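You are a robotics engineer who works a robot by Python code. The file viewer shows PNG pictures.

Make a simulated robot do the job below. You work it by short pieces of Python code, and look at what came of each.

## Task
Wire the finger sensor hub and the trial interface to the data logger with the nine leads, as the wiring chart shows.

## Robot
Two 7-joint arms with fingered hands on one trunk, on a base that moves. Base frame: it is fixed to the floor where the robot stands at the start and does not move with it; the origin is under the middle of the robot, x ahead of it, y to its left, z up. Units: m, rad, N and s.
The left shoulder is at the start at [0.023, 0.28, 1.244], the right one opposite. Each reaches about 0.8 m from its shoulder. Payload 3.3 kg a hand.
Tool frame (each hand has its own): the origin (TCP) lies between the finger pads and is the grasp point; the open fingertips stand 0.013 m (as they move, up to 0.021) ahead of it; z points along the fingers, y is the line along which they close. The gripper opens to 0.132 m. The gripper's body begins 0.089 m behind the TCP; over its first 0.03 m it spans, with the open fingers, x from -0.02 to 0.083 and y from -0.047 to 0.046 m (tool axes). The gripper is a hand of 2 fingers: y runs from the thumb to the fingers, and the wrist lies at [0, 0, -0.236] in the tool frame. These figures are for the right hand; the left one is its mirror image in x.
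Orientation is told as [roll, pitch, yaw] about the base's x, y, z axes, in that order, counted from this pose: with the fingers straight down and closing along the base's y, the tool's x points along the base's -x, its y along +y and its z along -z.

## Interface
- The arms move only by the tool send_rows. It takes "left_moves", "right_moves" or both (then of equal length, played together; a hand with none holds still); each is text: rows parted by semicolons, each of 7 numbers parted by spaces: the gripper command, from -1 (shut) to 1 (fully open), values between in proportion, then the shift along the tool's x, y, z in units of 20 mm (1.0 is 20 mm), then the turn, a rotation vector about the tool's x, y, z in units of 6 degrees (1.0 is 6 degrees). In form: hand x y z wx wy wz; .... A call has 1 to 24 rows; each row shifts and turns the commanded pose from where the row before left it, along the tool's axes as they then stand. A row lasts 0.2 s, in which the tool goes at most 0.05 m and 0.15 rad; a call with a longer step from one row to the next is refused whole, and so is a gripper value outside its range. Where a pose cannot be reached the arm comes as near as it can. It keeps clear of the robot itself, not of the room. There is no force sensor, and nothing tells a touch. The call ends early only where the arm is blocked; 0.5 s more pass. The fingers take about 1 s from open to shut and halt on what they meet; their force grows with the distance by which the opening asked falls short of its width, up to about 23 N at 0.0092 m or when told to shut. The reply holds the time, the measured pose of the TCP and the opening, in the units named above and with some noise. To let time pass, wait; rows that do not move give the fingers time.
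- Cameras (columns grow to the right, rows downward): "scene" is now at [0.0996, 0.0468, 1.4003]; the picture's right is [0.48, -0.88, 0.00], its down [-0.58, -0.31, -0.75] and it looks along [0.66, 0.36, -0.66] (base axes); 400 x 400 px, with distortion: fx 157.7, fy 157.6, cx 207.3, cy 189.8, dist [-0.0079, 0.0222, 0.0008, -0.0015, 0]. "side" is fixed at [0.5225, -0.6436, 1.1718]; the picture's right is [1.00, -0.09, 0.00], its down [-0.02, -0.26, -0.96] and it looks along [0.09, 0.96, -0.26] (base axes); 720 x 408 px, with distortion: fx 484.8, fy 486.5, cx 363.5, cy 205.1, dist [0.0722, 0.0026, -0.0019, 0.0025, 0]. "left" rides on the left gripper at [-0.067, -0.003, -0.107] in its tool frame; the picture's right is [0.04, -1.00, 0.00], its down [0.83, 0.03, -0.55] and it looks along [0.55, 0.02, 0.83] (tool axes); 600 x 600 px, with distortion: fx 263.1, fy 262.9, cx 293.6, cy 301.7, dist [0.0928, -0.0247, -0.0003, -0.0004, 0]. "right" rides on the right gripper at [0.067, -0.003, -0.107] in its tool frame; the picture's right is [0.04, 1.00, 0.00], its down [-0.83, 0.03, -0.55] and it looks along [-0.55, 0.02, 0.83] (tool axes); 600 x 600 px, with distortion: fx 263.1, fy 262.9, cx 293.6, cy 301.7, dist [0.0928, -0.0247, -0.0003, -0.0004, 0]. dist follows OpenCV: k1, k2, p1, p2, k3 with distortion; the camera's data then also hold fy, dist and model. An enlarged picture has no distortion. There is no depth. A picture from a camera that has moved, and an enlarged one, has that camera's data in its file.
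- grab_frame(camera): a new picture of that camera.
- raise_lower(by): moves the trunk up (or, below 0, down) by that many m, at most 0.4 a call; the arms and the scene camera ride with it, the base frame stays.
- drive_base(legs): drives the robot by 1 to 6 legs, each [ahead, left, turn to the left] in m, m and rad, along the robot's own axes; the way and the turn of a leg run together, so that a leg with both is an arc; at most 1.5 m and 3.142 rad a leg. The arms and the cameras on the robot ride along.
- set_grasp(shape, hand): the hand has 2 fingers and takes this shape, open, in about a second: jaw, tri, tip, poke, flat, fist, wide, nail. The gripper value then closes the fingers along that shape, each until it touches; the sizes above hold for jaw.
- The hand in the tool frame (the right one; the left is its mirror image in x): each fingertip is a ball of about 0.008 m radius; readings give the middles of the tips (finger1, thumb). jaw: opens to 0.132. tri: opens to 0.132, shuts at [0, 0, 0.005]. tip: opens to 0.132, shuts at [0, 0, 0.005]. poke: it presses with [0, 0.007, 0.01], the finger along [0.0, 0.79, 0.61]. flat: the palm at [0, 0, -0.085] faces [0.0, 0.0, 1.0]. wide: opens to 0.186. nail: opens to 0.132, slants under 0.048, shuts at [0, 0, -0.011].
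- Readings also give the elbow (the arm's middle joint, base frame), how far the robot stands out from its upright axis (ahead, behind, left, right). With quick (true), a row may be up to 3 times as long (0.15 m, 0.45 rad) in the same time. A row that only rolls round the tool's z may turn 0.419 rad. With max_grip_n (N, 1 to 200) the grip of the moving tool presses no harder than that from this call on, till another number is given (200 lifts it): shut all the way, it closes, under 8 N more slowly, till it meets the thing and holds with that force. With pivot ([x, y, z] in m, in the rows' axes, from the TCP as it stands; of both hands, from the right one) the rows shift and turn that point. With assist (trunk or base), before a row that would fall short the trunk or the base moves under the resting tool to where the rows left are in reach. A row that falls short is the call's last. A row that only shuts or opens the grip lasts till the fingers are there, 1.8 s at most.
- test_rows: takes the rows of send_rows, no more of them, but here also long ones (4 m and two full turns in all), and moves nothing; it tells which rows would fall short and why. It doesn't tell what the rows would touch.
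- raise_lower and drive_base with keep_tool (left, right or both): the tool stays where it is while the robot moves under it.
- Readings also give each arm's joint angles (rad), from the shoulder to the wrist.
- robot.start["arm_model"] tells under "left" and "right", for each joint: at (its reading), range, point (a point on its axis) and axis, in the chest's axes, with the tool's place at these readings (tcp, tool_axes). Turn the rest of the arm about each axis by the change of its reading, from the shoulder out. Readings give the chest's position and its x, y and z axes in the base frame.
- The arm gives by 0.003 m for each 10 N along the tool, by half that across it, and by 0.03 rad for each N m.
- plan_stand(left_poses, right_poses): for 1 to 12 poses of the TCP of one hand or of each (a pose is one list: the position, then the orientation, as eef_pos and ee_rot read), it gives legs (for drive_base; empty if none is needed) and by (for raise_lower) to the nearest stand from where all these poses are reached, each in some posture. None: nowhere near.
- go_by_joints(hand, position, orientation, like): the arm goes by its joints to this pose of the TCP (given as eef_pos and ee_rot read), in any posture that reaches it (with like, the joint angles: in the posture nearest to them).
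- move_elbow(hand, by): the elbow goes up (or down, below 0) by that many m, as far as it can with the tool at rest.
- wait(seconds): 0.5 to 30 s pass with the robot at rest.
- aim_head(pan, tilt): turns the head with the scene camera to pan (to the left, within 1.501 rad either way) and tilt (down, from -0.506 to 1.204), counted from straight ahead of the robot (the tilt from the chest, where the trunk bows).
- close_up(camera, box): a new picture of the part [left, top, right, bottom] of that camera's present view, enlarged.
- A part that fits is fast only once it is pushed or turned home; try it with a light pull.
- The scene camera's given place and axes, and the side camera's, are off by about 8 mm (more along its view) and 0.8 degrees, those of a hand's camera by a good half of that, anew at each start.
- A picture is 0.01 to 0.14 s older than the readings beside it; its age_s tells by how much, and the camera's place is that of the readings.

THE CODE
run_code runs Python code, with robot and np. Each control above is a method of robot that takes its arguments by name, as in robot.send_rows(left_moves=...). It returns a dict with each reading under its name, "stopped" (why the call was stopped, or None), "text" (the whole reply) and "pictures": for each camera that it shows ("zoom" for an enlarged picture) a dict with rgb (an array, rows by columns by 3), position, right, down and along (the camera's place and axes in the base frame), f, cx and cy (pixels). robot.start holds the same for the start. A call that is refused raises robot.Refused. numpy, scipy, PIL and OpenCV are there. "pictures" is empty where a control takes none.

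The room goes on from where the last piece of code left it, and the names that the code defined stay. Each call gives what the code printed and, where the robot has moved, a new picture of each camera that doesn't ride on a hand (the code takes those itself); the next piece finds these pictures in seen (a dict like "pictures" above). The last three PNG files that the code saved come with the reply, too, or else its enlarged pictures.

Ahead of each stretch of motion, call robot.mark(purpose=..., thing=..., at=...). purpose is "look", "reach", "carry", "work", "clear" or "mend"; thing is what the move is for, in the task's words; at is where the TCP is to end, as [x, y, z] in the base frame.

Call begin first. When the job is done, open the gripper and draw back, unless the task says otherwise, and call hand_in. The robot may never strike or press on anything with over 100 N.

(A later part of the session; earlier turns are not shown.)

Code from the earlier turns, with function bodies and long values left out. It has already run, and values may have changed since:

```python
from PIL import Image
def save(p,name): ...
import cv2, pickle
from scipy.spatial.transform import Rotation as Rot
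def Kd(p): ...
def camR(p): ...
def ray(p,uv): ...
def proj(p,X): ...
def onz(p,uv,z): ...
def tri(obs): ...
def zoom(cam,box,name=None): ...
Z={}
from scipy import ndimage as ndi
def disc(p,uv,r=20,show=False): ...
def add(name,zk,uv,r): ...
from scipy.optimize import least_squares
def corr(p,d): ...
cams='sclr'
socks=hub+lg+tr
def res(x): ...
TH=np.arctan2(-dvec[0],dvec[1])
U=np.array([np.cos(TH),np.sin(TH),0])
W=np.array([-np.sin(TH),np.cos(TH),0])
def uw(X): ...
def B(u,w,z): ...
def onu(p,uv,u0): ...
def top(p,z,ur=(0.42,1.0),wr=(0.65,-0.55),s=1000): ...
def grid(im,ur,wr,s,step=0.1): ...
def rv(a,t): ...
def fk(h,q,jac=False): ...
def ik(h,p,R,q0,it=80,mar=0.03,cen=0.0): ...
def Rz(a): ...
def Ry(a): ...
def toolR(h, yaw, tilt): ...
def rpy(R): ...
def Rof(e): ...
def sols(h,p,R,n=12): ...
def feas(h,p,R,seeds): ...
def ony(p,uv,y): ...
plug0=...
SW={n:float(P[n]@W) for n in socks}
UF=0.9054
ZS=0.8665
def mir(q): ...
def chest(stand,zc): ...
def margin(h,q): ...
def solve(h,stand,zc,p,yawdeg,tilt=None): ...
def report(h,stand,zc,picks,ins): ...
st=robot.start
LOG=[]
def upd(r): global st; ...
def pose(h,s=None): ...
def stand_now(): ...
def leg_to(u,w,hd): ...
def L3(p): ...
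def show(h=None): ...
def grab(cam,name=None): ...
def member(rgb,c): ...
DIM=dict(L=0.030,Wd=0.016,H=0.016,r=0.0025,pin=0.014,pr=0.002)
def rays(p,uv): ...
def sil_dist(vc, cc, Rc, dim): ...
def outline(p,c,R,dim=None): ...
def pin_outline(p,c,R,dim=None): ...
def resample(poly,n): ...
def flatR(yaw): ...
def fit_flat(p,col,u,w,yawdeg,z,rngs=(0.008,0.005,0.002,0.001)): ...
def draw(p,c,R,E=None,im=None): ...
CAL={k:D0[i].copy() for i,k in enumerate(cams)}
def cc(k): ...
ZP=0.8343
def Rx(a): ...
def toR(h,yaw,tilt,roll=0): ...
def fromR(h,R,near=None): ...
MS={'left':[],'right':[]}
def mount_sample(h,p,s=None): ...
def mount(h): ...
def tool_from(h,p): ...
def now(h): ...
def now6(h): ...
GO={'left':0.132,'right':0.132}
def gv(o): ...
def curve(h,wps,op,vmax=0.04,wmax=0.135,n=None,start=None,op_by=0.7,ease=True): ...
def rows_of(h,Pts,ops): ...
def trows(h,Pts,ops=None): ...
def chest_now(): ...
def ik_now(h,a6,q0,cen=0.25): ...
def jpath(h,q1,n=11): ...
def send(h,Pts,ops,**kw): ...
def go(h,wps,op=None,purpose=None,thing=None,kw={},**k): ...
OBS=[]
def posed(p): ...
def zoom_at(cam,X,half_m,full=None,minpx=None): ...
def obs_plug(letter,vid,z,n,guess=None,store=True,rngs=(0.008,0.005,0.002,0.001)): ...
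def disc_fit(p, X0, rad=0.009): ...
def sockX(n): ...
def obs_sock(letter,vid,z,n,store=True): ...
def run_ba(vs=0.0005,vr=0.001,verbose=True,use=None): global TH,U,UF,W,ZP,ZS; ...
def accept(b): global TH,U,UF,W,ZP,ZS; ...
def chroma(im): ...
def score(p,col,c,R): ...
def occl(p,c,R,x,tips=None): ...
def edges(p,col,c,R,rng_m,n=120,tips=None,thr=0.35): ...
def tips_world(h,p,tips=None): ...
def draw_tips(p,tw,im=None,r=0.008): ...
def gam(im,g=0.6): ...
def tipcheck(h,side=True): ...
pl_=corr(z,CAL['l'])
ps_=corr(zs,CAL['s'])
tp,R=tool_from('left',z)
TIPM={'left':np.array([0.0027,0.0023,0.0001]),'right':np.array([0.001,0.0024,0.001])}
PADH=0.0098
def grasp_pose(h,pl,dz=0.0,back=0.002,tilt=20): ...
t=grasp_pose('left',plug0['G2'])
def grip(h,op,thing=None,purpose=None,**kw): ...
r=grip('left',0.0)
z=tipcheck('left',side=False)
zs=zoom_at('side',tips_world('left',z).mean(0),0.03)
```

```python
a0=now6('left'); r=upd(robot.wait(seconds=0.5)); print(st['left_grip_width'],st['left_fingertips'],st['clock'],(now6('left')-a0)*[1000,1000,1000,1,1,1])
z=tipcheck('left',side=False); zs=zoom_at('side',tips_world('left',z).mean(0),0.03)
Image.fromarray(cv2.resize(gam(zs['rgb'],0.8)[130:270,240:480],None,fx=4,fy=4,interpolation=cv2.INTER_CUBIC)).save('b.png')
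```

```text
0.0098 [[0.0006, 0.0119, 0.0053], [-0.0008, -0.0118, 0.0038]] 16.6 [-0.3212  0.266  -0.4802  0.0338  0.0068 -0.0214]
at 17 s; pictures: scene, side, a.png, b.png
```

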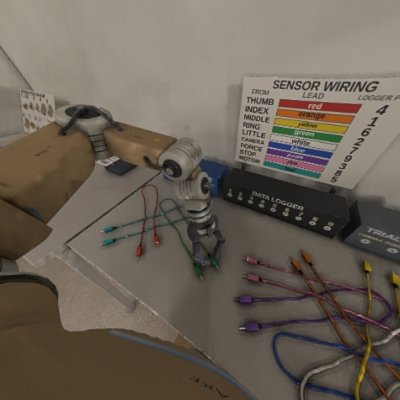

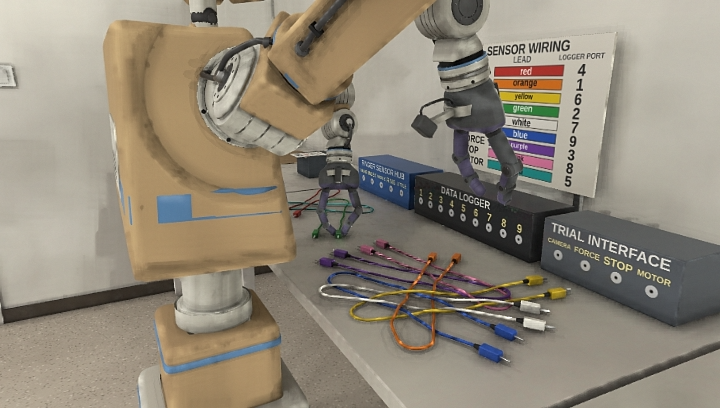

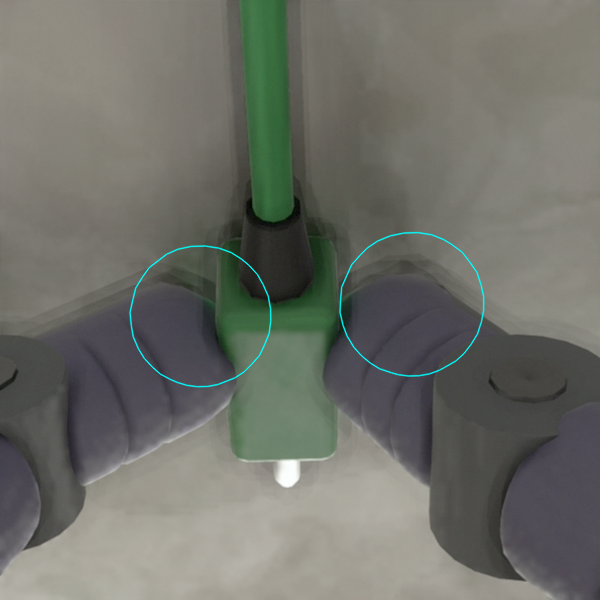

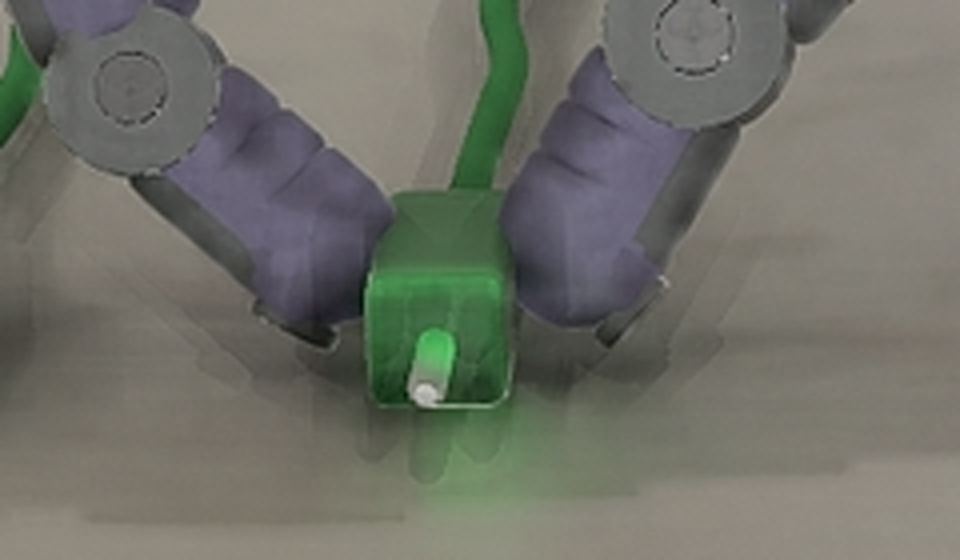

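```python
def pads(h,p):
    tp,R=tool_from(h,p); o=max(st[h+'_grip_width'],0.009)/2+0.0075
    return [tp+R@(TIPM[h]+np.array([0,s_*o,0])) for s_ in(1,-1)]
def fit6(p,col,c,R,piv,tips,sig_t,sig_r,rngs=(0.003,0.0015,0.001,0.0007),flat=False):
    # rigid fit about the pivot, with priors (axes of the plug: along, across, up / roll, pitch, yaw)
    x=np.zeros(6); Rc=camR(p); sg=np.r_[sig_t,sig_r]
    def ps(x):
        dR=R@Rot.from_rotvec(x[3:]).as_matrix()@R.T; return piv+dR@(c-piv)+R@x[:3],dR@R
    for rg in rngs:
        E=edges(p,col,*ps(x),rg,n=160,tips=tips); v=rays(p,E); fs=max(rg/6,0.0001)
        def f(x):
            c_,R_=ps(x); d=sil_dist(v,(c_-p['position'])@Rc,Rc.T@R_,DIM)/fs
            return np.r_[np.sign(d)*np.sqrt(np.log1p(d*d))*fs/0.0002,x/sg]
        s_=least_squares(f,x,x_scale=[.001]*3+[.03]*3); x=s_.x
    c_,R_=ps(x); d=sil_dist(v,(c_-p['position'])@Rc,Rc.T@R_,DIM)
    return c_,R_,E,np.median(np.abs(d)),x
def handzoom(h): 
    return zoom(h,[238,238,338,338] if h=='left' else [252,228,352,328])
HOLD={}
def ypr(R): 
    y,p_,r_=Rot.from_matrix(Rz(-TH)@R).as_euler('ZYX',degrees=True); return np.array([y,-p_,r_])
def note_hold(h,n,guess,name='a.png'):
    z=handzoom(h); p=corr(z,CAL[h[0]]); c=B(guess[0],guess[1],ZP); R=flatR(np.radians(guess[2]))
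    c,R,E,e,x=fit6(p,n[0],c,R,c,pads(h,z),[.003,.003,.0002],[.02,.01,.1])
    tp,tR=tool_from(h,z); HOLD[h]=dict(n=n,c=tR.T@(c-tp),R=tR.T@R); HOLD[h]['c0']=HOLD[h]['c'].copy(); HOLD[h]['R0']=HOLD[h]['R'].copy()
    print('held',n,'at',uw(c),ypr(R).round(1),'pad in plug frame (mm)',(R.T@(tp+tR@TIPM[h]-c)*1000).round(1),len(E),round(e*1000,3))
    im=draw(p,c,R,E)
    if name: Image.fromarray(im).save(name)
    return im
note_hold('left','G2',plug0['G2'])
def tool_for(h,tipX,yaw=0,pitch=0):
    # tool pose that puts the held plug's pin tip at tipX, level and square to the face
    H=HOLD[h]; Rp=Rz(TH+np.radians(yaw))@Ry(-np.radians(pitch)); R=Rp@H['R'].T
    c=tipX-Rp[:,0]*(DIM['L']/2+DIM['pin']); p=c-R@H['c']; return np.r_[uw(p),fromR(h,R,near=0)]
pre=tool_for('left',sockX('2')-0.008*U); print(pre)
a=now6('left')
wps=[a+[0,0,0.02,0,0,0],[0.70,0.16,0.885,-75,20,0],[0.80,0.158,0.88,-8,20,0],pre-[0.02,0,0,0,0,0],pre]
Pts,ops=curve('left',wps,None); print(len(ops)); print(Pts.round(3)); trows('left',Pts);
```

```text
held G2 at [0.6575 0.1444 0.8329] [-118.3    0.     0.4] pad in plug frame (mm) [-3.5  0.7  2.5] 61 0.034
[ 0.8692  0.1594  0.8671  0.132  19.7085 -0.2603]
18
[[   0.663    0.148    0.835 -118.331   19.741    0.191]
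 [   0.663    0.148    0.856 -118.254   19.741    0.19 ]
 [   0.669    0.151    0.871 -110.723   19.806    0.143]
 [   0.675    0.154    0.876 -103.091   19.865    0.099]
 [   0.681    0.156    0.88   -95.459   19.918    0.061]
 [   0.688    0.158    0.883  -87.826   19.961    0.029]
 [   0.695    0.16     0.885  -80.194   19.992    0.006]
 [   0.703    0.16     0.885  -72.561   20.       0.   ]
 [   0.71     0.16     0.885  -64.928   20.       0.   ]
 [   0.719    0.16     0.885  -57.296   20.       0.   ]
 [   0.727    0.159    0.884  -49.663   20.       0.   ]
 [   0.736    0.159    0.884  -42.031   20.       0.   ]
 [   0.746    0.159    0.884  -34.398   20.       0.   ]
 [   0.758    0.159    0.883  -26.765   20.       0.   ]
 [   0.772    0.158    0.882  -19.133   20.       0.   ]
 [   0.789    0.158    0.881  -11.5     20.       0.   ]
 [   0.817    0.158    0.875   -3.87    19.905   -0.085]
 [   0.855    0.159    0.867    0.132   19.709   -0.26 ]
 [   0.869    0.159    0.867    0.132   19.709   -0.26 ]]
every row is in reach
left fingertips at the last pose, as now bent (base frame): [[0.751, 0.464, 0.861], [0.742, 0.487, 0.862]]
at 17 s; pictures: scene, side, a.png
```

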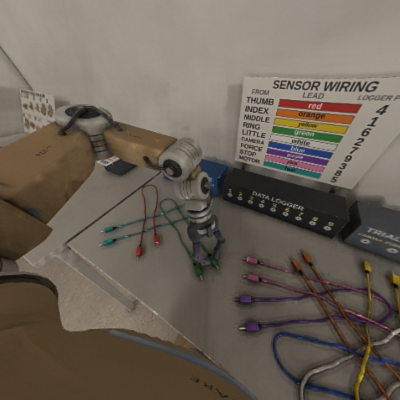

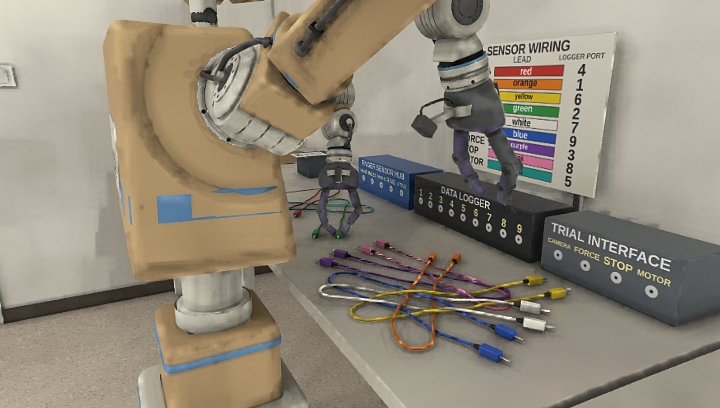

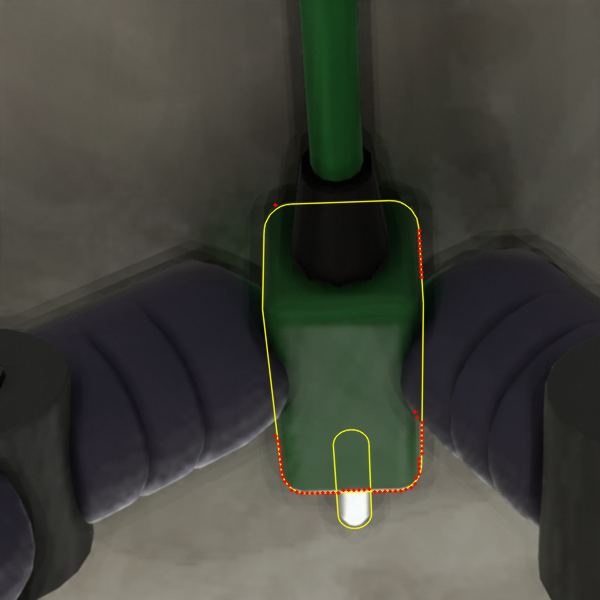

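```python
pre=tool_for('left',sockX('2')-0.010*U)
wps=[a+[0,0,0.02,0,0,0],[0.70,0.16,0.885,-75,20,0],[0.80,0.158,0.88,-10,20,0],pre-[0.02,0,0,0,0,0],pre]
go('left',wps,purpose='carry',thing='green lead',vmax=0.028)
def see_hold(h,name='a.png',sig_t=(.0007,.0005,.0007),sig_r=(.03,.15,.08),start=None):
    z=handzoom(h); p=corr(z,CAL[h[0]]); tp,tR=tool_from(h,z); H=HOLD[h]
    c,R=tp+tR@H['c'],tR@H['R']; piv=tp+tR@TIPM[h]
    c,R,E,e,x=fit6(p,H['n'][0],c,R,piv,pads(h,z),sig_t,sig_r)
    print('in hand change mm',(x[:3]*1000).round(2),'deg roll,pitchdown,yaw',np.degrees(x[3:]).round(1),len(E),round(e*1000,3))
    im=draw(p,c,R,E)
    if name: Image.fromarray(im).save(name)
    return tR.T@(c-tp),tR.T@R,z
hc,hR,z=see_hold('left')
Z['l4']=grab('left','b.png')
zs=zoom_at('side',sockX('2'),0.03); save(zs,'c.png')
```

```text
left 19 rows; at [ 0.8672  0.1608  0.8665  0.0683 19.8018 -0.3432] err [-0.055   1.3826 -0.5225 -0.0637  0.0933 -0.0829] grip 0.009
in hand change mm [-0.2  -0.32  0.02] deg roll,pitchdown,yaw [ 0.8 -2.2 -0.2] 78 0.033
at 21 s; pictures: scene, side, a.png, b.png, c.png
```

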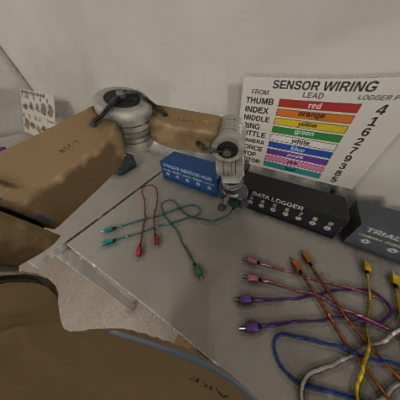

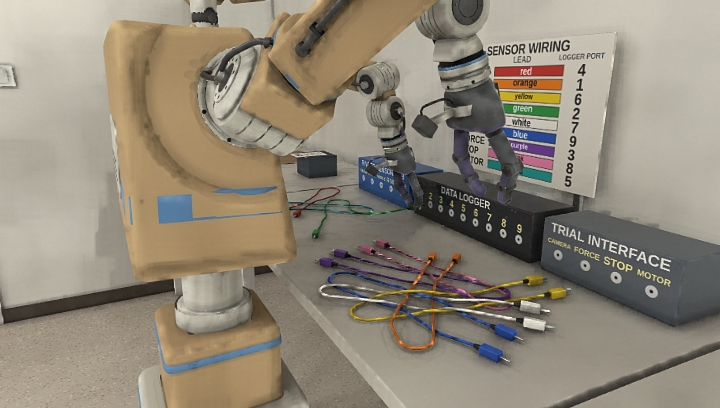

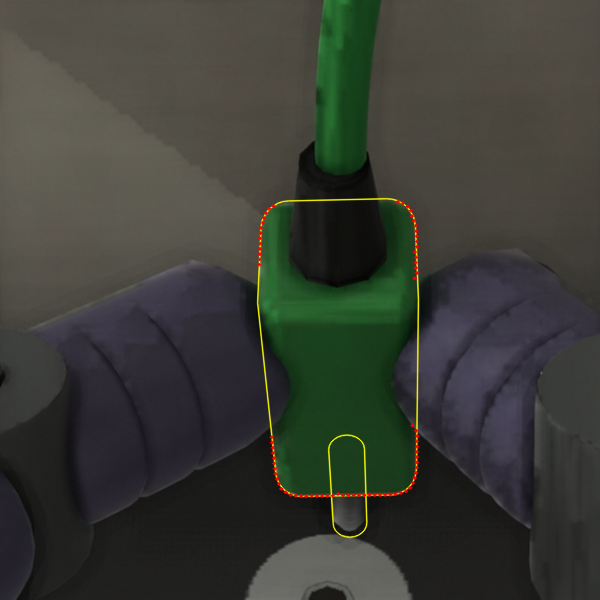

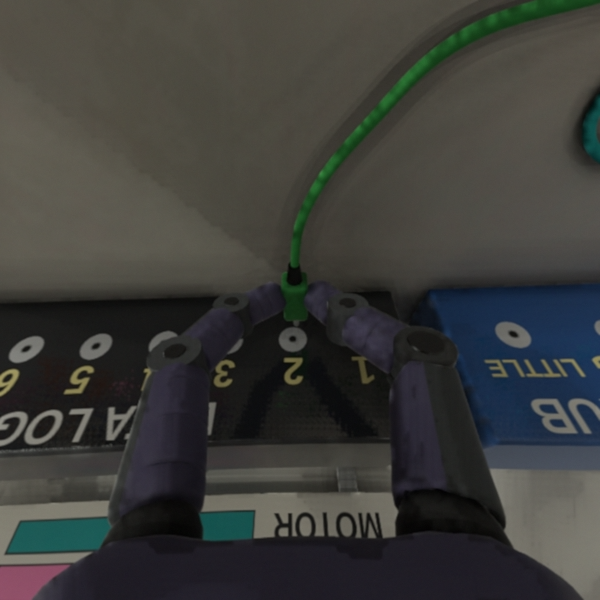

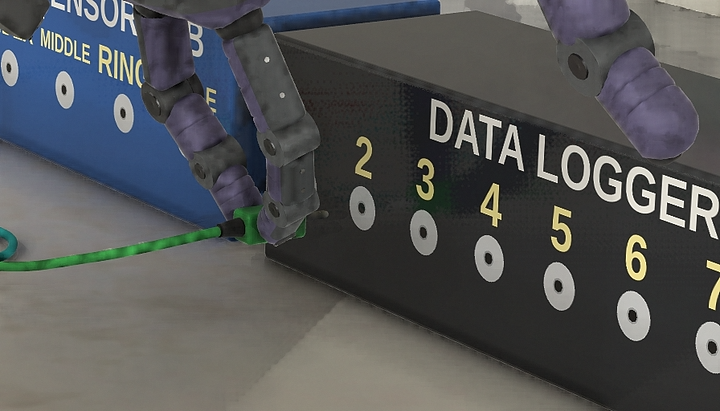

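```python
VID=[4]
def see_socks(h,ns,vid,full=None,store=True):
    full=full or grab(h); out={}
    for n in ns:
        z=zoom_at(h,sockX(n),0.02,full)
        if z is None: continue
        r=obs_sock(h[0],vid,z,n,store)
        if r: out[n]=r[0]; print('  ',n,'dw,dz',((uw(r[0])-uw(sockX(n)))[1:]*1000).round(2),'rad',round(r[1]*1000,2),r[2])
    return out
so=see_socks('left',['2','5','6','LITTLE'],'l4',Z['l4'])
b=run_ba(0.0001,0.0003); print([(o[1],o[3],np.round(r_,1).tolist()) for o,r_ in zip(b['O'],b['res']) if np.linalg.norm(r_)>1.2])
tp,tR=now('left'); p=corr(zs,CAL['s']); im=gam(zs['rgb'],0.55)
big=dict(p); big['f']=p['f']*4; big['cx']=(p['cx']-200+0.5)*4-0.5; big['cy']=(p['cy']-160+0.5)*4-0.5; big['rgb']=cv2.resize(im[160:270,200:400],None,fx=4,fy=4,interpolation=cv2.INTER_CUBIC)
Image.fromarray(np.vstack([big['rgb'],draw(big,tp+tR@hc,tR@hR)])).save('a.png')
```

```text
2 dw,dz [-1.8   3.97] rad 8.77 60
   5 dw,dz [2.34 4.  ] rad 8.77 60
   6 dw,dz [3.75 4.05] rad 8.78 60
cost 55.4 n 127
[[ 2.1245 -0.8844 -5.5226  4.4289 -2.3174  1.1887]
 [ 1.5762  1.8201  6.823   3.9709 -8.5517  9.7055]
 [-1.6695 -2.5627 -6.9991 -0.4822  3.2104  0.1732]
 [-2.2096  0.5146  8.7688  0.8558 10.5189 -2.6868]]
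sd [[0.3347 0.7566 0.5959 1.4281 1.4707 1.0186]
 [0.3612 0.5258 0.695  0.6699 0.5876 0.6545]]
dth,uf,zs,zp [0.0047 0.9145 0.8636 0.8302] sd [0.99   0.3873 0.8307 0.8076]
{'c0': [0.0, -0.0, 0.0, 0.1, 0.0, 0.0], 'c1': [-0.0, 0.0, -0.0, -0.1, -0.1, -0.0], 'l0': [-0.0, 0.0, -0.0, 0.0, -0.1, -0.1], 'l2': [0.0, -0.1, -0.0, 0.2, 0.1, -0.0], 'l3': [-0.0, 0.2, -0.0, -0.4, -0.0, -0.0], 'l4': [0.0, -0.1, 0.0, 0.2, 0.1, 0.1], 'r0': [0.0, -0.0, 0.0, 0.3, 0.2, 0.1], 'r1': [0.0, 0.1, -0.1, -0.5, 0.1, -0.1], 'r2': [-0.1, -0.1, 0.1, 0.2, -0.2, -0.1]}
[('s0', 'Y1', [-0.9, -1.1]), ('r0', 'O2', [-1.3, 1.6]), ('s0', 'R1', [0.0, -1.3]), ('s0', 'R2', [-0.6, -1.7]), ('c1', 'T1', [0.9, -0.9]), ('r1', 'O2', [-1.6, 1.0]), ('l3', 'G1', [0.2, -1.7]), ('l3', 'G2', [0.1, -1.4]), ('l3', 'P1', [0.1, -1.7]), ('l3', 'P2', [-0.0, -2.2]), ('r2', 'O1', [1.4, 0.7]), ('r2', 'O2', [1.4, 0.9])]
at 21 s; pictures: a.png
```

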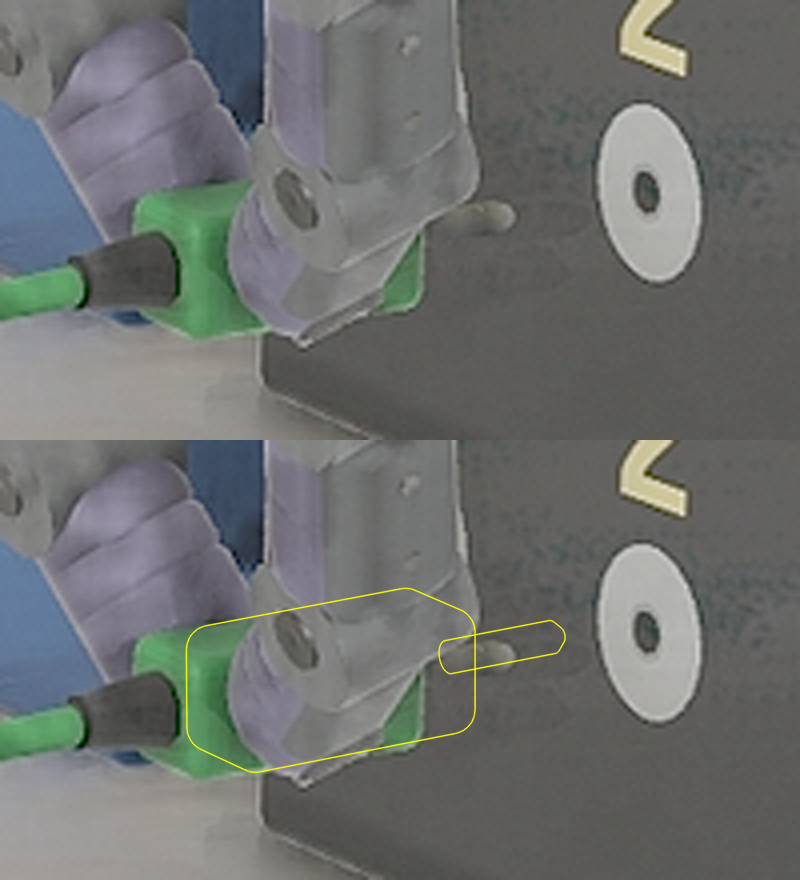

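```python
BASEID={'c0':0,'l0':0,'r0':0,'s0':0}
def bid(v): return BASEID.get(v,1)
def run_ba2(vs=0.0001,vr=0.0003,bs=0.0,fs=0.0,verbose=True,use=None,ref=1):
    O=[o for o in OBS if use is None or use(o)]
    tg=sorted({o[3] for o in O if o[3] not in socks}); views=sorted({o[1] for o in O if o[0]!='s'})
    nt=len(tg); nv=len(views); bl=sorted({bid(v_) for v_ in views}-{ref}); nb=len(bl)
    pos=np.array([o[2]['position'] for o in O]); Rs=np.array([camR(o[2]) for o in O]); v=np.array([o[4] for o in O]); sg=np.array([o[5] for o in O])
    ci=np.array([cams.index(o[0]) for o in O]); vi=np.array([views.index(o[1]) if o[1] in views else nv for o in O])
    bi=np.array([bl.index(bid(o[1])) if o[0]!='s' and bid(o[1]) in bl else nb for o in O])
    ti=np.array([socks.index(o[3]) if o[3] in socks else 18+tg.index(o[3]) for o in O])
    e1=np.cross(v,[0,1.,0]); e1/=np.linalg.norm(e1,axis=1)[:,None]; e2=np.cross(v,e1)
    k1=46+2*nt; k2=k1+6*nv; k3=k2+3*nb
    def unpack(x): return x[:24].reshape(4,6),x[24:28],x[28:46],x[46:k1].reshape(-1,2),x[k1:k2].reshape(-1,6),x[k2:k3].reshape(-1,3),x[k3:]
    def f(x):
        D,(dth,uf,zs,zp),sw,pl,Vv,Bb,F=unpack(x); Rr=Rz(TH+dth)
        X=(np.vstack([np.c_[np.full(18,uf),sw,np.full(18,zs)],np.c_[pl,np.full(nt,zp)]])@Rr.T)[ti]
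        bb=np.vstack([Bb,np.zeros(3)])[bi]; X=X-np.c_[bb[:,0]-bb[:,2]*X[:,1],bb[:,1]+bb[:,2]*X[:,0],0*bb[:,0]]
        d=D[ci]+np.vstack([Vv,np.zeros(6)])[vi]
        Xc=np.einsum('nij,ni->nj',Rs,X-pos)-d[:,:3]; Xc=Rot.from_rotvec(-d[:,3:]).apply(Xc); Xc[:,:2]*=(1+F[ci])[:,None]; Xc/=np.linalg.norm(Xc,axis=1)[:,None]
        r=np.c_[(Xc*e1).sum(1)/sg,(Xc*e2).sum(1)/sg]; nr=np.linalg.norm(r,axis=1,keepdims=True); r=r/np.sqrt(np.sqrt(1+(nr/2)**2))
        pri=(D/np.outer([1,1,.55,.55],[.006]*3+[.009]*3)).ravel()
        return np.r_[r.ravel(),pri,(Vv/([vs]*3+[vr]*3)).ravel(),Bb.ravel()/max(bs,1e-6),F/max(fs,1e-6)]
    x0=np.r_[np.ravel([CAL[k] for k in cams]),0,UF,ZS,ZP,[SW[n] for n in socks],np.ravel([plug0[n][:2] for n in tg]),np.zeros(6*nv+3*nb+4)]
    s_=least_squares(f,x0,x_scale=0.001,method='lm'); D,(dth,uf,zs,zp),sw,pl,Vv,Bb,F=unpack(s_.x)
    sd=np.sqrt(np.diag(np.linalg.inv(s_.jac.T@s_.jac)))
    if verbose:
        print('cost',round(s_.cost,1),'n',len(O)); print((D*1000).round(1)); print('dth,uf,zs,zp',s_.x[24:28],'sd',sd[24:28]*1000,'base',Bb*1000,'F',F)
        print({k:(Vv[i]*1000).round(1).tolist() for i,k in enumerate(views)})
    return dict(D=D,dth=dth,uf=uf,zs=zs,zp=zp,sw=sw,pl=dict(zip(tg,pl)),res=s_.fun[:2*len(O)].reshape(-1,2),O=O,B=Bb,F=F)
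for kw in [dict(bs=0.01),dict(fs=0.01),dict(vs=0.0007,vr=0.002),dict(bs=0.01,fs=0.01)]:
    print(kw); b=run_ba2(**kw)
```

```text
{'bs': 0.01}
cost 46.6 n 127
[[-0.4 -4.1 -4.8  3.8  0.1  3.2]
 [ 1.4 -2.5  4.7  0.9 -7.3 10.7]
 [-1.7 -0.4 -8.6  1.2  2.4  2. ]
 [-1.2  1.8  6.9  1.2  8.4 -0.8]]
dth,uf,zs,zp [0.0017 0.9141 0.8659 0.8329] sd [1.2621 0.412  1.0016 1.0132] base [[-0.756   3.0853 -2.2288]] F [ 0.  0. -0.  0.]
{'c0': [0.0, 0.0, 0.0, -0.0, 0.1, -0.0], 'c1': [-0.0, -0.0, -0.0, 0.0, -0.1, 0.0], 'l0': [-0.0, -0.0, -0.0, 0.1, -0.0, -0.0], 'l2': [0.0, -0.1, -0.0, 0.2, 0.0, -0.0], 'l3': [-0.0, 0.2, -0.0, -0.4, -0.0, -0.0], 'l4': [0.0, -0.1, 0.0, 0.2, 0.1, 0.1], 'r0': [0.0, -0.0, 0.0, 0.3, 0.1, -0.0], 'r1': [0.0, 0.1, -0.1, -0.5, 0.1, 0.1], 'r2': [-0.0, -0.1, 0.1, 0.2, -0.1, -0.1]}
{'fs': 0.01}
cost 47.2 n 127
[[ 2.5 -2.1 -8.1  3.8 -2.4  1.8]
 [ 1.9  0.2  2.4  2.9 -8.8  9.3]
 [-1.6 -2.4 -4.  -1.1  3.8 -0.1]
 [-2.1  0.9  8.3  0.4 11.  -3.2]]
dth,uf,zs,zp [0.0056 0.9147 0.8639 0.8308] sd [1.1318 0.4323 0.8999 0.8895] base [[-0.  0.  0.]] F [ 0.0037  0.0064 -0.0157  0.0015]
{'c0': [-0.0, -0.0, 0.0, 0.0, -0.0, 0.0], 'c1': [0.0, 0.0, 0.0, -0.0, 0.0, -0.0], 'l0': [-0.0, 0.0, 0.0, -0.0, -0.0, -0.1], 'l2': [0.0, -0.1, -0.0, 0.3, 0.1, 0.0], 'l3': [-0.0, 0.2, -0.0, -0.4, -0.0, -0.0], 'l4': [0.0, -0.1, 0.0, 0.2, 0.0, 0.1], 'r0': [0.0, -0.0, -0.0, 0.3, 0.2, 0.1], 'r1': [0.0, 0.1, -0.1, -0.4, -0.0, -0.1], 'r2': [-0.0, -0.0, 0.1, 0.1, -0.1, -0.1]}
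{'vs': 0.0007, 'vr': 0.002}
cost 22.0 n 127
[[-1.2 -2.7 -7.   3.8  0.4  3.9]
 [ 1.6 -1.6  3.9  0.3 -7.6 12.1]
 [-1.8 -1.5 -7.4 -0.8 -0.4  1. ]
 [-2.3 -0.2  6.8  0.7  9.   0.1]]
dth,uf,zs,zp [0.0005 0.9138 0.8643 0.8316] sd [1.8748 0.79   1.7168 1.7006] base [[0. 0. 0.]] F [-0.  0. -0.  0.]
{'c0': [-0.0, -0.1, 0.1, 0.2, -0.5, 0.3], 'c1': [0.0, 0.0, -0.1, -0.2, 0.2, 0.3], 'l0': [-0.5, -0.2, 0.0, 0.5, -0.9, -0.8], 'l2': [0.1, 0.1, 0.0, -0.1, 0.6, -0.3], 'l3': [0.0, 0.7, -0.0, -1.5, 0.2, -0.3], 'l4': [0.2, -0.7, -0.3, 0.9, 0.1, 1.5], 'r0': [0.4, -0.0, -0.1, 1.3, 1.0, 0.8], 'r1': [0.1, 0.2, 0.1, -1.0, 0.4, -0.5], 'r2': [-0.6, -0.2, 0.3, -0.1, 0.1, -0.3]}
{'bs': 0.01, 'fs': 0.01}
cost 39.9 n 127
[[-0.4 -4.9 -7.2  3.7  0.2  3.4]
 [ 1.5 -3.7  1.1  0.5 -7.2 10.8]
 [-1.6 -0.1 -5.5  0.8  2.2  2. ]
 [-1.2  2.2  6.4  0.9  8.8 -1. ]]
dth,uf,zs,zp [0.0021 0.9141 0.8664 0.8334] sd [1.5356 0.469  1.1367 1.1765] base [[-1.077   2.5581 -1.7391]] F [ 0.0031  0.0051 -0.0172  0.0009]
{'c0': [0.0, 0.0, -0.0, -0.0, 0.0, -0.0], 'c1': [-0.0, -0.0, 0.0, 0.0, -0.0, 0.0], 'l0': [-0.0, -0.0, 0.0, 0.0, 0.0, -0.0], 'l2': [0.0, -0.1, -0.0, 0.2, -0.0, -0.0], 'l3': [-0.0, 0.2, -0.0, -0.4, -0.0, -0.0], 'l4': [0.0, -0.1, 0.0, 0.1, 0.0, 0.0], 'r0': [0.0, -0.0, 0.0, 0.2, 0.1, 0.1], 'r1': [0.0, 0.1, -0.1, -0.4, 0.1, 0.1], 'r2': [-0.0, -0.1, 0.1, 0.2, -0.1, -0.2]}
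at 21 s; pictures: none, as the robot has not moved
```

```python
b=run_ba2(vs=0.0007,vr=0.002,verbose=False); accept(b); print(UF,ZS,ZP,TH); print({k:round(v,4) for k,v in SW.items()})
def ring_edges(p,c,rad=0.009):
    g=cv2.GaussianBlur(p['rgb'].astype('f4').min(2),(0,0),0.8); an=np.linspace(0,2*np.pi,72,endpoint=False); dirs=np.outer(np.cos(an),W)+np.outer(np.sin(an),[0,0,1])
    rs=np.linspace(0.0075,0.0105,60); XY=proj(p,(c+dirs[:,None]*rs[None,:,None]).reshape(-1,3)).reshape(72,60,2).astype('f4')
    H_,W_=g.shape; ins=(XY[...,0]>1).all(1)&(XY[...,0]<W_-2).all(1)&(XY[...,1]>1).all(1)&(XY[...,1]<H_-2).all(1)
    pr=cv2.remap(g,XY[...,0],XY[...,1],cv2.INTER_LINEAR,borderMode=cv2.BORDER_REPLICATE); gr=-np.gradient(ndi.gaussian_filter1d(pr,1.0,axis=1),axis=1)
    k=gr.argmax(1); gm=gr.max(1); ok=ins&(k>3)&(k<56)&(gm>0.4*np.percentile(gm,80))
    wgt=np.maximum(gr-0.5*gm[:,None],0)*(np.abs(np.arange(60)-k[:,None])<10); rr=(wgt*rs).sum(1)/np.maximum(wgt.sum(1),1e-9)
    ok&=np.abs(rr-np.median(rr[ok]) if ok.any() else rr)<0.0004
    return proj(p,c+dirs*rr[:,None])[ok]
def register(h,ns=None,full=None,verbose=True):
    # correction of this hand view's pose from the socket rings it sees
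    full=full or grab(h); tp,tR=tool_from(h,full); w0=tp@W; data=[]
    ns=ns or [n for n in socks if abs(SW[n]-w0)<0.20]
    for n in ns:
        z=zoom_at(h,sockX(n),0.02,full)
        if z is None: continue
        p=corr(z,CAL[h[0]]); r=disc_fit(p,sockX(n))
        if r is None or r[2]<30 or not 0.0085<r[1]<0.0095 or np.linalg.norm(r[0]-sockX(n))>0.006: continue
        E=ring_edges(p,r[0])
        if len(E)>=30: data.append((n,rays(p,E)))
    p0=corr(full,CAL[h[0]])
    def f(x):
        p=corr(p0,x[:6]); Rc=camR(p); out=[]
        for n,v in data:
            d=v@Rc.T; X=p['position']+d*((UF-p['position']@U)/(d@U))[:,None]; e=(np.linalg.norm(X-sockX(n),axis=1)-0.009-x[6])/0.0001
            out.append(np.sign(e)*np.sqrt(np.log1p(e*e))*0.5)
        return np.concatenate(out+[x/([.0015]*3+[.003]*3+[0.00004])])
    def f0(x):
        p=corr(p0,x[:6]); Rc=camR(p); out=[]
        for n,v in data:
            d=v@Rc.T; X=p['position']+d*((UF-p['position']@U)/(d@U))[:,None]; out.append((np.linalg.norm(X-sockX(n),axis=1)-0.009-x[6])/0.0003)
        return np.concatenate(out+[x/([.0015]*3+[.003]*3+[0.00004])])
    x=least_squares(f0,np.zeros(7),x_scale=0.001).x; s_=least_squares(f,x,x_scale=0.001); x=s_.x
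    if verbose: print('rings',[(n,len(v)) for n,v in data],'corr',(x*1000).round(2),'rms',np.sqrt(np.mean(f0(x)[:-7]**2)).round(2)*0.3 if data else None)
    return x[:6]
def fit_multi(views,col,c,R,piv,sig_t,sig_r,rngs=(0.003,0.0015,0.001,0.0007)):
    x=np.zeros(6); sg=np.r_[sig_t,sig_r]
    def ps(x):
        dR=R@Rot.from_rotvec(x[3:]).as_matrix()@R.T; return piv+dR@(c-piv)+R@x[:3],dR@R
    for rg in rngs:
        Es=[edges(p,col,*ps(x),max(rg,mr),n=160,tips=tp_) for p,tp_,mr in views]; vs_=[rays(v_[0],E) if len(E) else None for v_,E in zip(views,Es)]; fs=max(rg/6,0.0001)
        def f(x):
            c_,R_=ps(x); out=[]
            for (p,_,mr),v in zip(views,vs_):
                if v is None: continue
                Rc=camR(p); f_=max(fs,mr/6); d=sil_dist(v,(c_-p['position'])@Rc,Rc.T@R_,DIM)/f_
                out.append(np.sign(d)*np.sqrt(np.log1p(d*d))*f_/(0.0002 if mr==0 else 0.0004))
            return np.concatenate(out+[x/sg])
        x=least_squares(f,x,x_scale=[.001]*3+[.03]*3).x
    return (*ps(x),Es,x)
def magnify(p,uv,hw,hh,k,g=0.6):
    x0,y0=int(max(uv[0]-hw,0)),int(max(uv[1]-hh,0)); q=dict(p); q['f']=p['f']*k; q['cx']=(p['cx']-x0+0.5)*k-0.5; q['cy']=(p['cy']-y0+0.5)*k-0.5
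    q['rgb']=cv2.resize(gam(p['rgb'],g)[y0:y0+2*hh,x0:x0+2*hw],None,fx=k,fy=k,interpolation=cv2.INTER_CUBIC); return q
dx=register('left')
z=zoom('left',[238,255,338,355]); p=corr(corr(z,CAL['l']),dx); p_n=corr(z,CAL['l'])
tp,tR=tool_from('left',z)
def viafix(X,R,pa,pb):
    Ra,Rb=camR(pa),camR(pb); return pb['position']+Rb@Ra.T@(X-pa['position']),Rb@Ra.T@R
tp2,tR2=viafix(tp,tR,p_n,p); print('tool shift',uw(tp2-tp)*1000)
tips=[viafix(t_,tR,p_n,p)[0] for t_ in pads('left',z)]
c0,Rq=tp2+tR2@hc,tR2@hR; ps_=corr(zs,CAL['s'])
def tipof(c,R): return c+R[:,0]*(DIM['L']/2+DIM['pin'])
for nm,vw in [('hand only',[(p,tips,0)]),('both',[(p,tips,0),(ps_,tips,0.0012)])]:
    c,R,Es,x=fit_multi(vw,'G',c0,Rq,tp2+tR2@TIPM['left'],[.003]*3,[.03,.15,.08])
    print(nm,(x[:3]*1000).round(2),np.degrees(x[3:]).round(1),'tip-socket',(uw(tipof(c,R))-uw(sockX('2')))*1000,ypr(R).round(1),[len(E) for E in Es])
print('prior tip-socket',(uw(tipof(c0,Rq))-uw(sockX('2')))*1000)
Image.fromarray(draw(p,c,R,Es[0],gam(z['rgb']))).save('a.png')
q=magnify(ps_,proj(ps_,tipof(c,R))[0]-[25,0],100,55,4); im=draw(q,c,R); cv2.drawMarker(im,tuple(proj(q,sockX('2'))[0].astype(int)),(255,0,0),0,10); Image.fromarray(im).save('b.png')
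```

```text
0.9137842883469025 0.8643416984179052 0.8315713111262906 0.38657239488438483
{'THUMB': np.float64(0.5149), 'INDEX': np.float64(0.4591), 'MIDDLE': np.float64(0.4034), 'RING': np.float64(0.3477), 'LITTLE': np.float64(0.2919), '1': np.float64(0.1983), '2': np.float64(0.1562), '3': np.float64(0.1141), '4': np.float64(0.0721), '5': np.float64(0.0299), '6': np.float64(-0.0122), '7': np.float64(-0.0542), '8': np.float64(-0.0963), '9': np.float64(-0.1383), 'CAMERA': np.float64(-0.2316), 'FORCE': np.float64(-0.2864), 'STOP': np.float64(-0.3412), 'MOTOR': np.float64(-0.396)}
rings [('LITTLE', 72), ('2', 72), ('4', 36), ('5', 72), ('6', 72)] corr [-0.26 -0.91 -0.9   0.04  3.25  1.2   0.05] rms 0.048
tool shift [-1.2601  0.2281 -0.1917]
hand only [-1.6   1.97 -1.62] [-0.3  0.3 -0.2] tip-socket [-15.8576   2.8717  -0.226 ] [-0.5  2.   0.6] [80]
both [-0.6   1.91 -1.98] [-0.1  1.8 -0.1] tip-socket [-14.8781   2.874   -1.3296] [-0.4  0.6  0.8] [79, 43]
prior tip-socket [-14.3167   0.998    1.5965]
at 21 s; pictures: a.png, b.png
```

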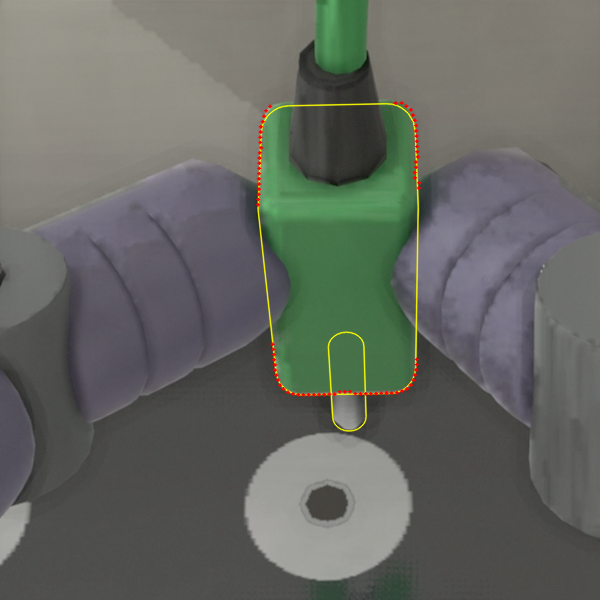

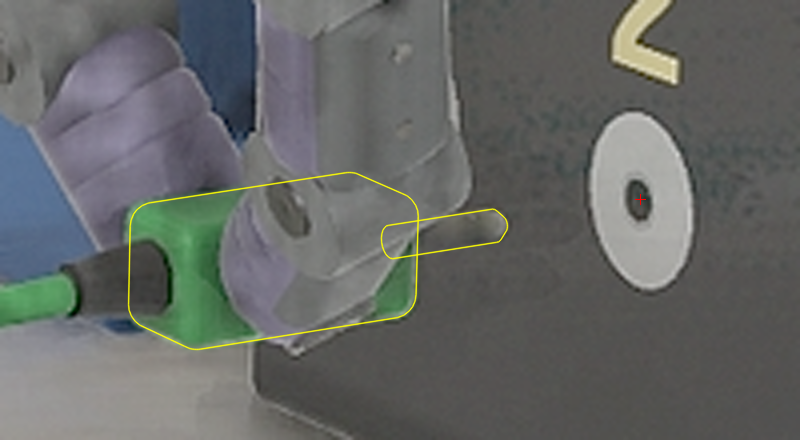

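```python
DIM.update(pr=0.00165)
def to_cam(p,c,R): Rc=camR(p); return Rc.T@(c-p['position']),Rc.T@R
def from_cam(p,cc_,Rc_): Rc=camR(p); return p['position']+Rc@cc_,Rc@Rc_
H=HOLD['left']; H['cc'],H['Rc']=to_cam(p,c,R)
MEAS={}
BOX={'left':[238,250,338,350],'right':[254,240,354,340]}
def measure(h,sk,side=True,sig_t=(.0007,.0005,.0007),sig_r=(.02,.06,.05),keep=True,pics=True,dx=None):
    H=HOLD[h]; col=H['n'][0]; full=grab(h); dx=register(h,full=full) if dx is None else dx
    z=zoom(h,BOX[h]); pn=corr(z,CAL[h[0]]); p=corr(pn,dx); tp,tR=tool_from(h,z)
    tips=[viafix(t_,tR,pn,p)[0] for t_ in pads(h,z)]; piv=np.mean(tips,0); c0,R0_=from_cam(p,H['cc'],H['Rc'])
    c,R,Es,x=fit_multi([(p,tips,0)],col,c0,R0_,piv,sig_t,sig_r)
    off=lambda c,R:((uw(tipof(c,R))-uw(sockX(sk)))*1000).round(2)
    print('hand: change',(x[:3]*1000).round(2),np.degrees(x[3:]).round(1),'tip-socket',off(c,R),'yaw,pitch,roll',ypr(R).round(1),len(Es[0]))
    ims=[]
    if side:
        zs=zoom_at('side',sockX(sk),0.03); ps_=corr(zs,CAL['s'])
        c2,R2,Es2,x2=fit_multi([(p,tips,0),(ps_,tips,0.0012)],col,c,R,piv,[.0015]*3,sig_r,rngs=(0.0015,0.001,0.0007))
        print('both: tip-socket',off(c2,R2),'yaw,pitch,roll',ypr(R2).round(1),[len(E) for E in Es2])
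        if side=='use' and len(Es2[1])>20: c,R,Es=c2,R2,Es2
        q=magnify(ps_,proj(ps_,sockX(sk)-0.022*U)[0],100,75,4); im=draw(q,c,R,proj(q,[o_+v_ for o_,v_ in (ray(ps_,e) for e in Es2[1])]) if len(Es2[1]) else None)
        cv2.drawMarker(im,tuple(proj(q,sockX(sk))[0].astype(int)),(255,0,0),0,10); ims.append(cv2.copyMakeBorder(im,0,600-im.shape[0],0,0,0))
    im=draw(p,c,R,Es[0],gam(z['rgb'])); ax=proj(p,[tipof(c,R),tipof(c,R)+U*(UF-tipof(c,R)@U)])
    cv2.drawMarker(im,tuple(ax[1].astype(int)),(0,255,255),0,14); ims.insert(0,im)
    if pics: Image.fromarray(np.hstack(ims)).save('a.png')
    if keep: H['cc'],H['Rc']=to_cam(p,c,R)
    MEAS[h]=dict(c=c,R=R,tp=viafix(tp,tR,pn,p)[0],tR=viafix(tp,tR,pn,p)[1],sk=sk,z=z,p=p,dx=dx); return MEAS[h]
def rel_rows(h,steps,op,R=None):
    # steps: list of (world shift, world rotation vector) of the TCP
    R=now(h)[1] if R is None else R; out=[]
    for s_ in steps:
        d=np.array(s_[0],float); w_=np.array(s_[1],float) if len(s_)>1 else np.zeros(3); o=s_[2] if len(s_)>2 else op
        out.append(' '.join('%.4f'%v for v in [gv(o),*(R.T@d/0.02),*(R.T@w_/np.radians(6))])); R=Rot.from_rotvec(w_).as_matrix()@R
    return '; '.join(out)
def rel(h,steps,op=None,**kw):
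    op=GO[h] if op is None else op; a0=now6(h)
    r=upd(robot.send_rows(**{h+'_moves':rel_rows(h,steps,op)},**kw)); GO[h]=steps[-1][2] if len(steps[-1])>2 else op
    want=uw(np.sum([s_[0] for s_ in steps],0))*1000; got=(now6(h)-a0)*[1000,1000,1000,1,1,1]
    print('asked',want.round(2),'got',got.round(2),'grip',st[h+'_grip_width'],'t',st['clock']); return r
def fix(h,gap,ang=1.0):
    m=MEAS[h]; a=m['R'][:,0]; w_=np.cross(a,U); n_=np.linalg.norm(w_); w_=w_/max(n_,1e-9)*np.arcsin(n_)
    if np.degrees(np.linalg.norm(w_))<ang: w_=w_*0
    dR=Rot.from_rotvec(w_).as_matrix(); tip=m['tp']+dR@(tipof(m['c'],m['R'])-m['tp'])
    return sockX(m['sk'])-gap*U-tip,w_
Z3=np.zeros(3)
measure('left','2',side='use',pics=False)
d,w_=fix('left',0.004); print(uw(d)*1000,np.degrees(w_))
robot.mark(purpose='carry',thing='green lead',at=L3(now('left')[0]+d))
rel('left',[(d,w_),(Z3,)])
measure('left','2',side='use');
```

```text
rings [('LITTLE', 72), ('2', 72), ('4', 36), ('5', 72), ('6', 72)] corr [-0.26 -0.91 -0.9   0.05  3.25  1.2   0.05] rms 0.048
hand: change [-0.69  0.04 -0.02] [-0.1 -1.9 -0. ] tip-socket [-15.45   2.89  -0.37] yaw,pitch,roll [-0.4  2.4  0.7] 79
both: tip-socket [-14.92   2.87  -1.22] yaw,pitch,roll [-0.4  0.8  0.7] [79, 42]
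[10.9233 -2.8732  1.221 ] [-0.  0.  0.]
asked [10.92 -2.87  1.22] got [10.36 -5.88  0.95 -0.11 -0.11  0.05] grip 0.0084 t 21.8
rings [('LITTLE', 72), ('2', 57), ('4', 55), ('5', 72), ('6', 72)] corr [ 2.2  -1.01 -0.47 -0.3   1.7  -3.34  0.05] rms 0.06
hand: change [-0.74  0.2  -0.03] [-0.2 -0.7 -0.3] tip-socket [-4.87 -0.78 -0.22] yaw,pitch,roll [-0.7  1.4  0.3] 79
both: tip-socket [-4.15 -0.89 -0.79] yaw,pitch,roll [-0.8  1.1 -0.1] [80, 43]
at 22 s; pictures: scene, side, a.png
```

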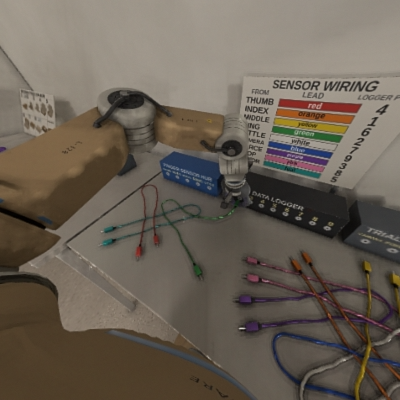

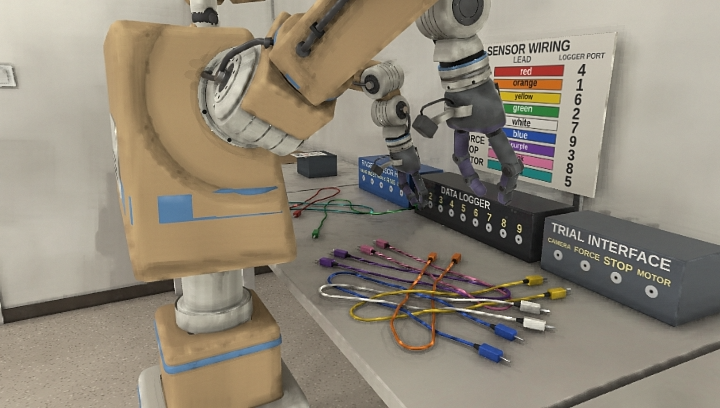

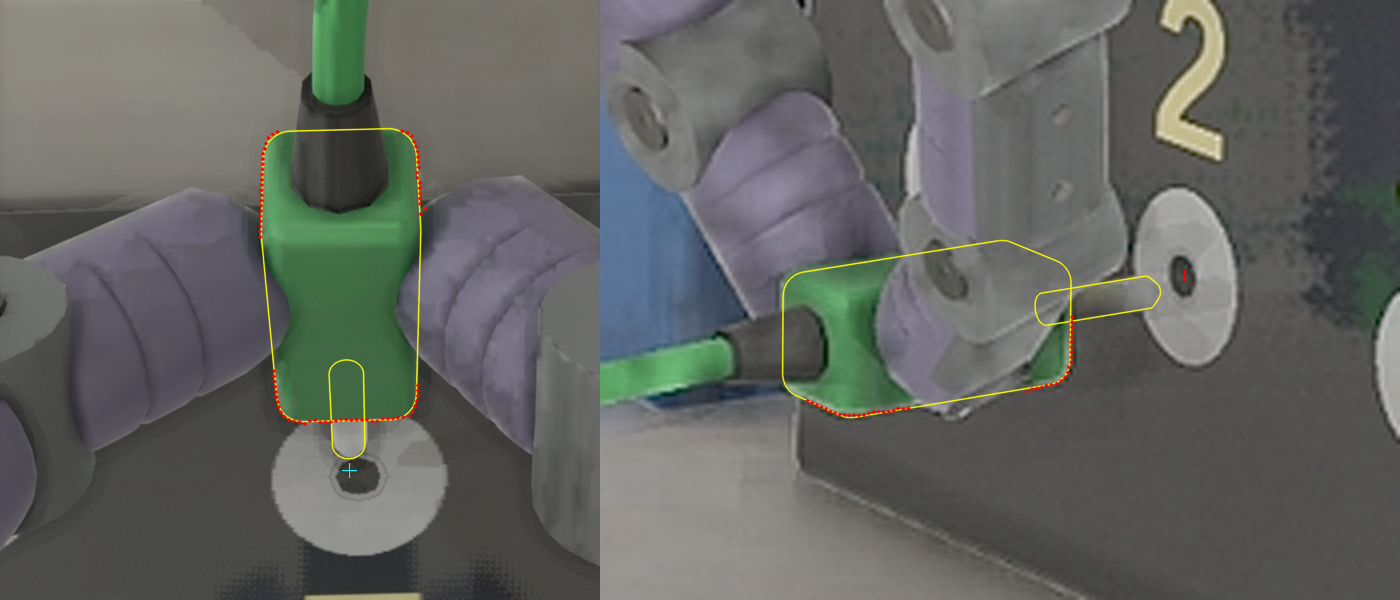

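```python
print(Z['r2']['position'],camR(Z['r2'])[:,2]); g_=grab('right'); print(g_['position'],camR(g_)[:,2], g_['age_s'])
for L_ in LOG[-9:]: print(L_['clock'],L_['right_eef_pos'],L_['right_ee_rot'],uw(np.array(L_['left_eef_pos'])),L_['left_joint angles'],L_['chest position'])
print(np.array([m[0] for m in MS['left']])*1000); print(np.degrees([Rot.from_matrix(mount('left')[1].T@m[1]).as_rotvec() for m in MS['left']]).round(2))
print(grab('left')['age_s'])
```

```text
[ 0.6567 -0.0716  1.0984] [ 0.7369  0.3233 -0.5936]
[ 0.6572 -0.0721  1.0981] [ 0.7367  0.3234 -0.5939] 0.117
8.1 [0.749, -0.031, 1.0197] [-0.003, -0.351, 0.386] [0.6626 0.4506 1.0111] [-0.098, 2.52, 0.026, 2.018, -0.899, 0.737, -2.34] [0.3394, 0.1445, 1.1434]
12.3 [0.7483, -0.0317, 1.0198] [-0.001, -0.35, 0.383] [0.6545 0.1437 0.924 ] [1.955, 0.611, -1.716, 2.126, -1.141, 0.438, -0.459] [0.3408, 0.1426, 1.1439]
13.8 [0.7483, -0.0317, 1.0198] [-0.001, -0.35, 0.383] [0.6592 0.146  0.856 ] [1.792, 0.595, -1.803, 2.072, -1.094, 0.258, -0.567] [0.3409, 0.1426, 1.1439]
15.0 [0.7483, -0.0316, 1.0197] [-0.001, -0.35, 0.383] [0.6598 0.1477 0.8392] [1.747, 0.593, -1.822, 2.065, -1.075, 0.209, -0.581] [0.3409, 0.1427, 1.1439]
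15.4 [0.7484, -0.0317, 1.0198] [-0.001, -0.35, 0.383] [0.6634 0.1474 0.8342] [1.738, 0.592, -1.829, 2.042, -1.072, 0.208, -0.606] [0.3408, 0.1426, 1.144]
16.1 [0.7485, -0.0318, 1.0196] [-0.001, -0.35, 0.383] [0.6637 0.148  0.8351] [1.738, 0.59, -1.827, 2.042, -1.072, 0.206, -0.606] [0.3409, 0.1424, 1.144]
16.6 [0.7483, -0.0318, 1.0196] [-0.001, -0.35, 0.383] [0.6632 0.1483 0.8348] [1.738, 0.592, -1.829, 2.042, -1.072, 0.206, -0.606] [0.3408, 0.1424, 1.1439]
21.1 [0.7485, -0.0322, 1.0196] [-0.001, -0.35, 0.383] [0.8678 0.1593 0.8655] [1.833, 0.251, -1.876, 1.504, -1.218, -0.099, 1.248] [0.341, 0.1438, 1.1443]
21.8 [0.7499, -0.0305, 1.0192] [-0.001, -0.35, 0.383] [0.8778 0.1546 0.8665] [1.829, 0.225, -1.881, 1.433, -1.208, -0.077, 1.206] [0.3413, 0.1439, 1.1442]
[[ -66.0919   -3.6245 -108.1558]
 [ -65.956    -1.6955 -106.3983]
 [ -65.0013   -1.2333 -107.4993]
 [ -67.5567   -2.3439 -108.4368]
 [ -64.2872   -2.0726 -107.5776]
 [ -66.901    -2.2534 -108.6282]
 [ -65.9263   -2.5649 -107.3066]
 [ -66.0002   -2.8602 -107.1192]
 [ -66.6488   -3.568  -108.551 ]
 [ -66.391    -2.669  -108.3581]]
[[-0.   -0.02 -0.06]
 [ 0.1   0.05  0.15]
 [ 0.04 -0.02  0.01]
 [-0.05  0.17 -0.02]
 [-0.14 -0.04  0.07]
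 [-0.   -0.02  0.02]
 [ 0.09 -0.02 -0.05]
 [ 0.09 -0.11 -0.02]
 [-0.03  0.08 -0.2 ]
 [-0.1  -0.06  0.11]]
0.096
at 22 s; pictures: none, as the robot has not moved
```

```python
d,w_=fix('left',0.0015,ang=2); print(uw(d)*1000,np.degrees(w_))
rel('left',[(d,w_),(Z3,)])
measure('left','2',side='use');
```

```text
[2.6489 0.8915 0.7851] [-0.  0.  0.]
asked [2.65 0.89 0.79] got [ 2.83  2.83  0.96  0.09  0.2  -0.03] grip 0.0084 t 22.4
rings [('LITTLE', 72), ('2', 52), ('4', 72), ('5', 72), ('6', 72)] corr [ 0.64 -1.12 -0.75  0.35  0.85 -2.25  0.05] rms 0.056999999999999995
hand: change [-0.64  0.01  0.27] [ 0.4 -0.7  0.1] tip-socket [-2.34  0.49  0.9 ] yaw,pitch,roll [-0.6  2.   0.3] 79
both: tip-socket [-1.77  0.4   0.2 ] yaw,pitch,roll [-0.7  1.   0.3] [79, 42]
at 22 s; pictures: scene, side, a.png
```

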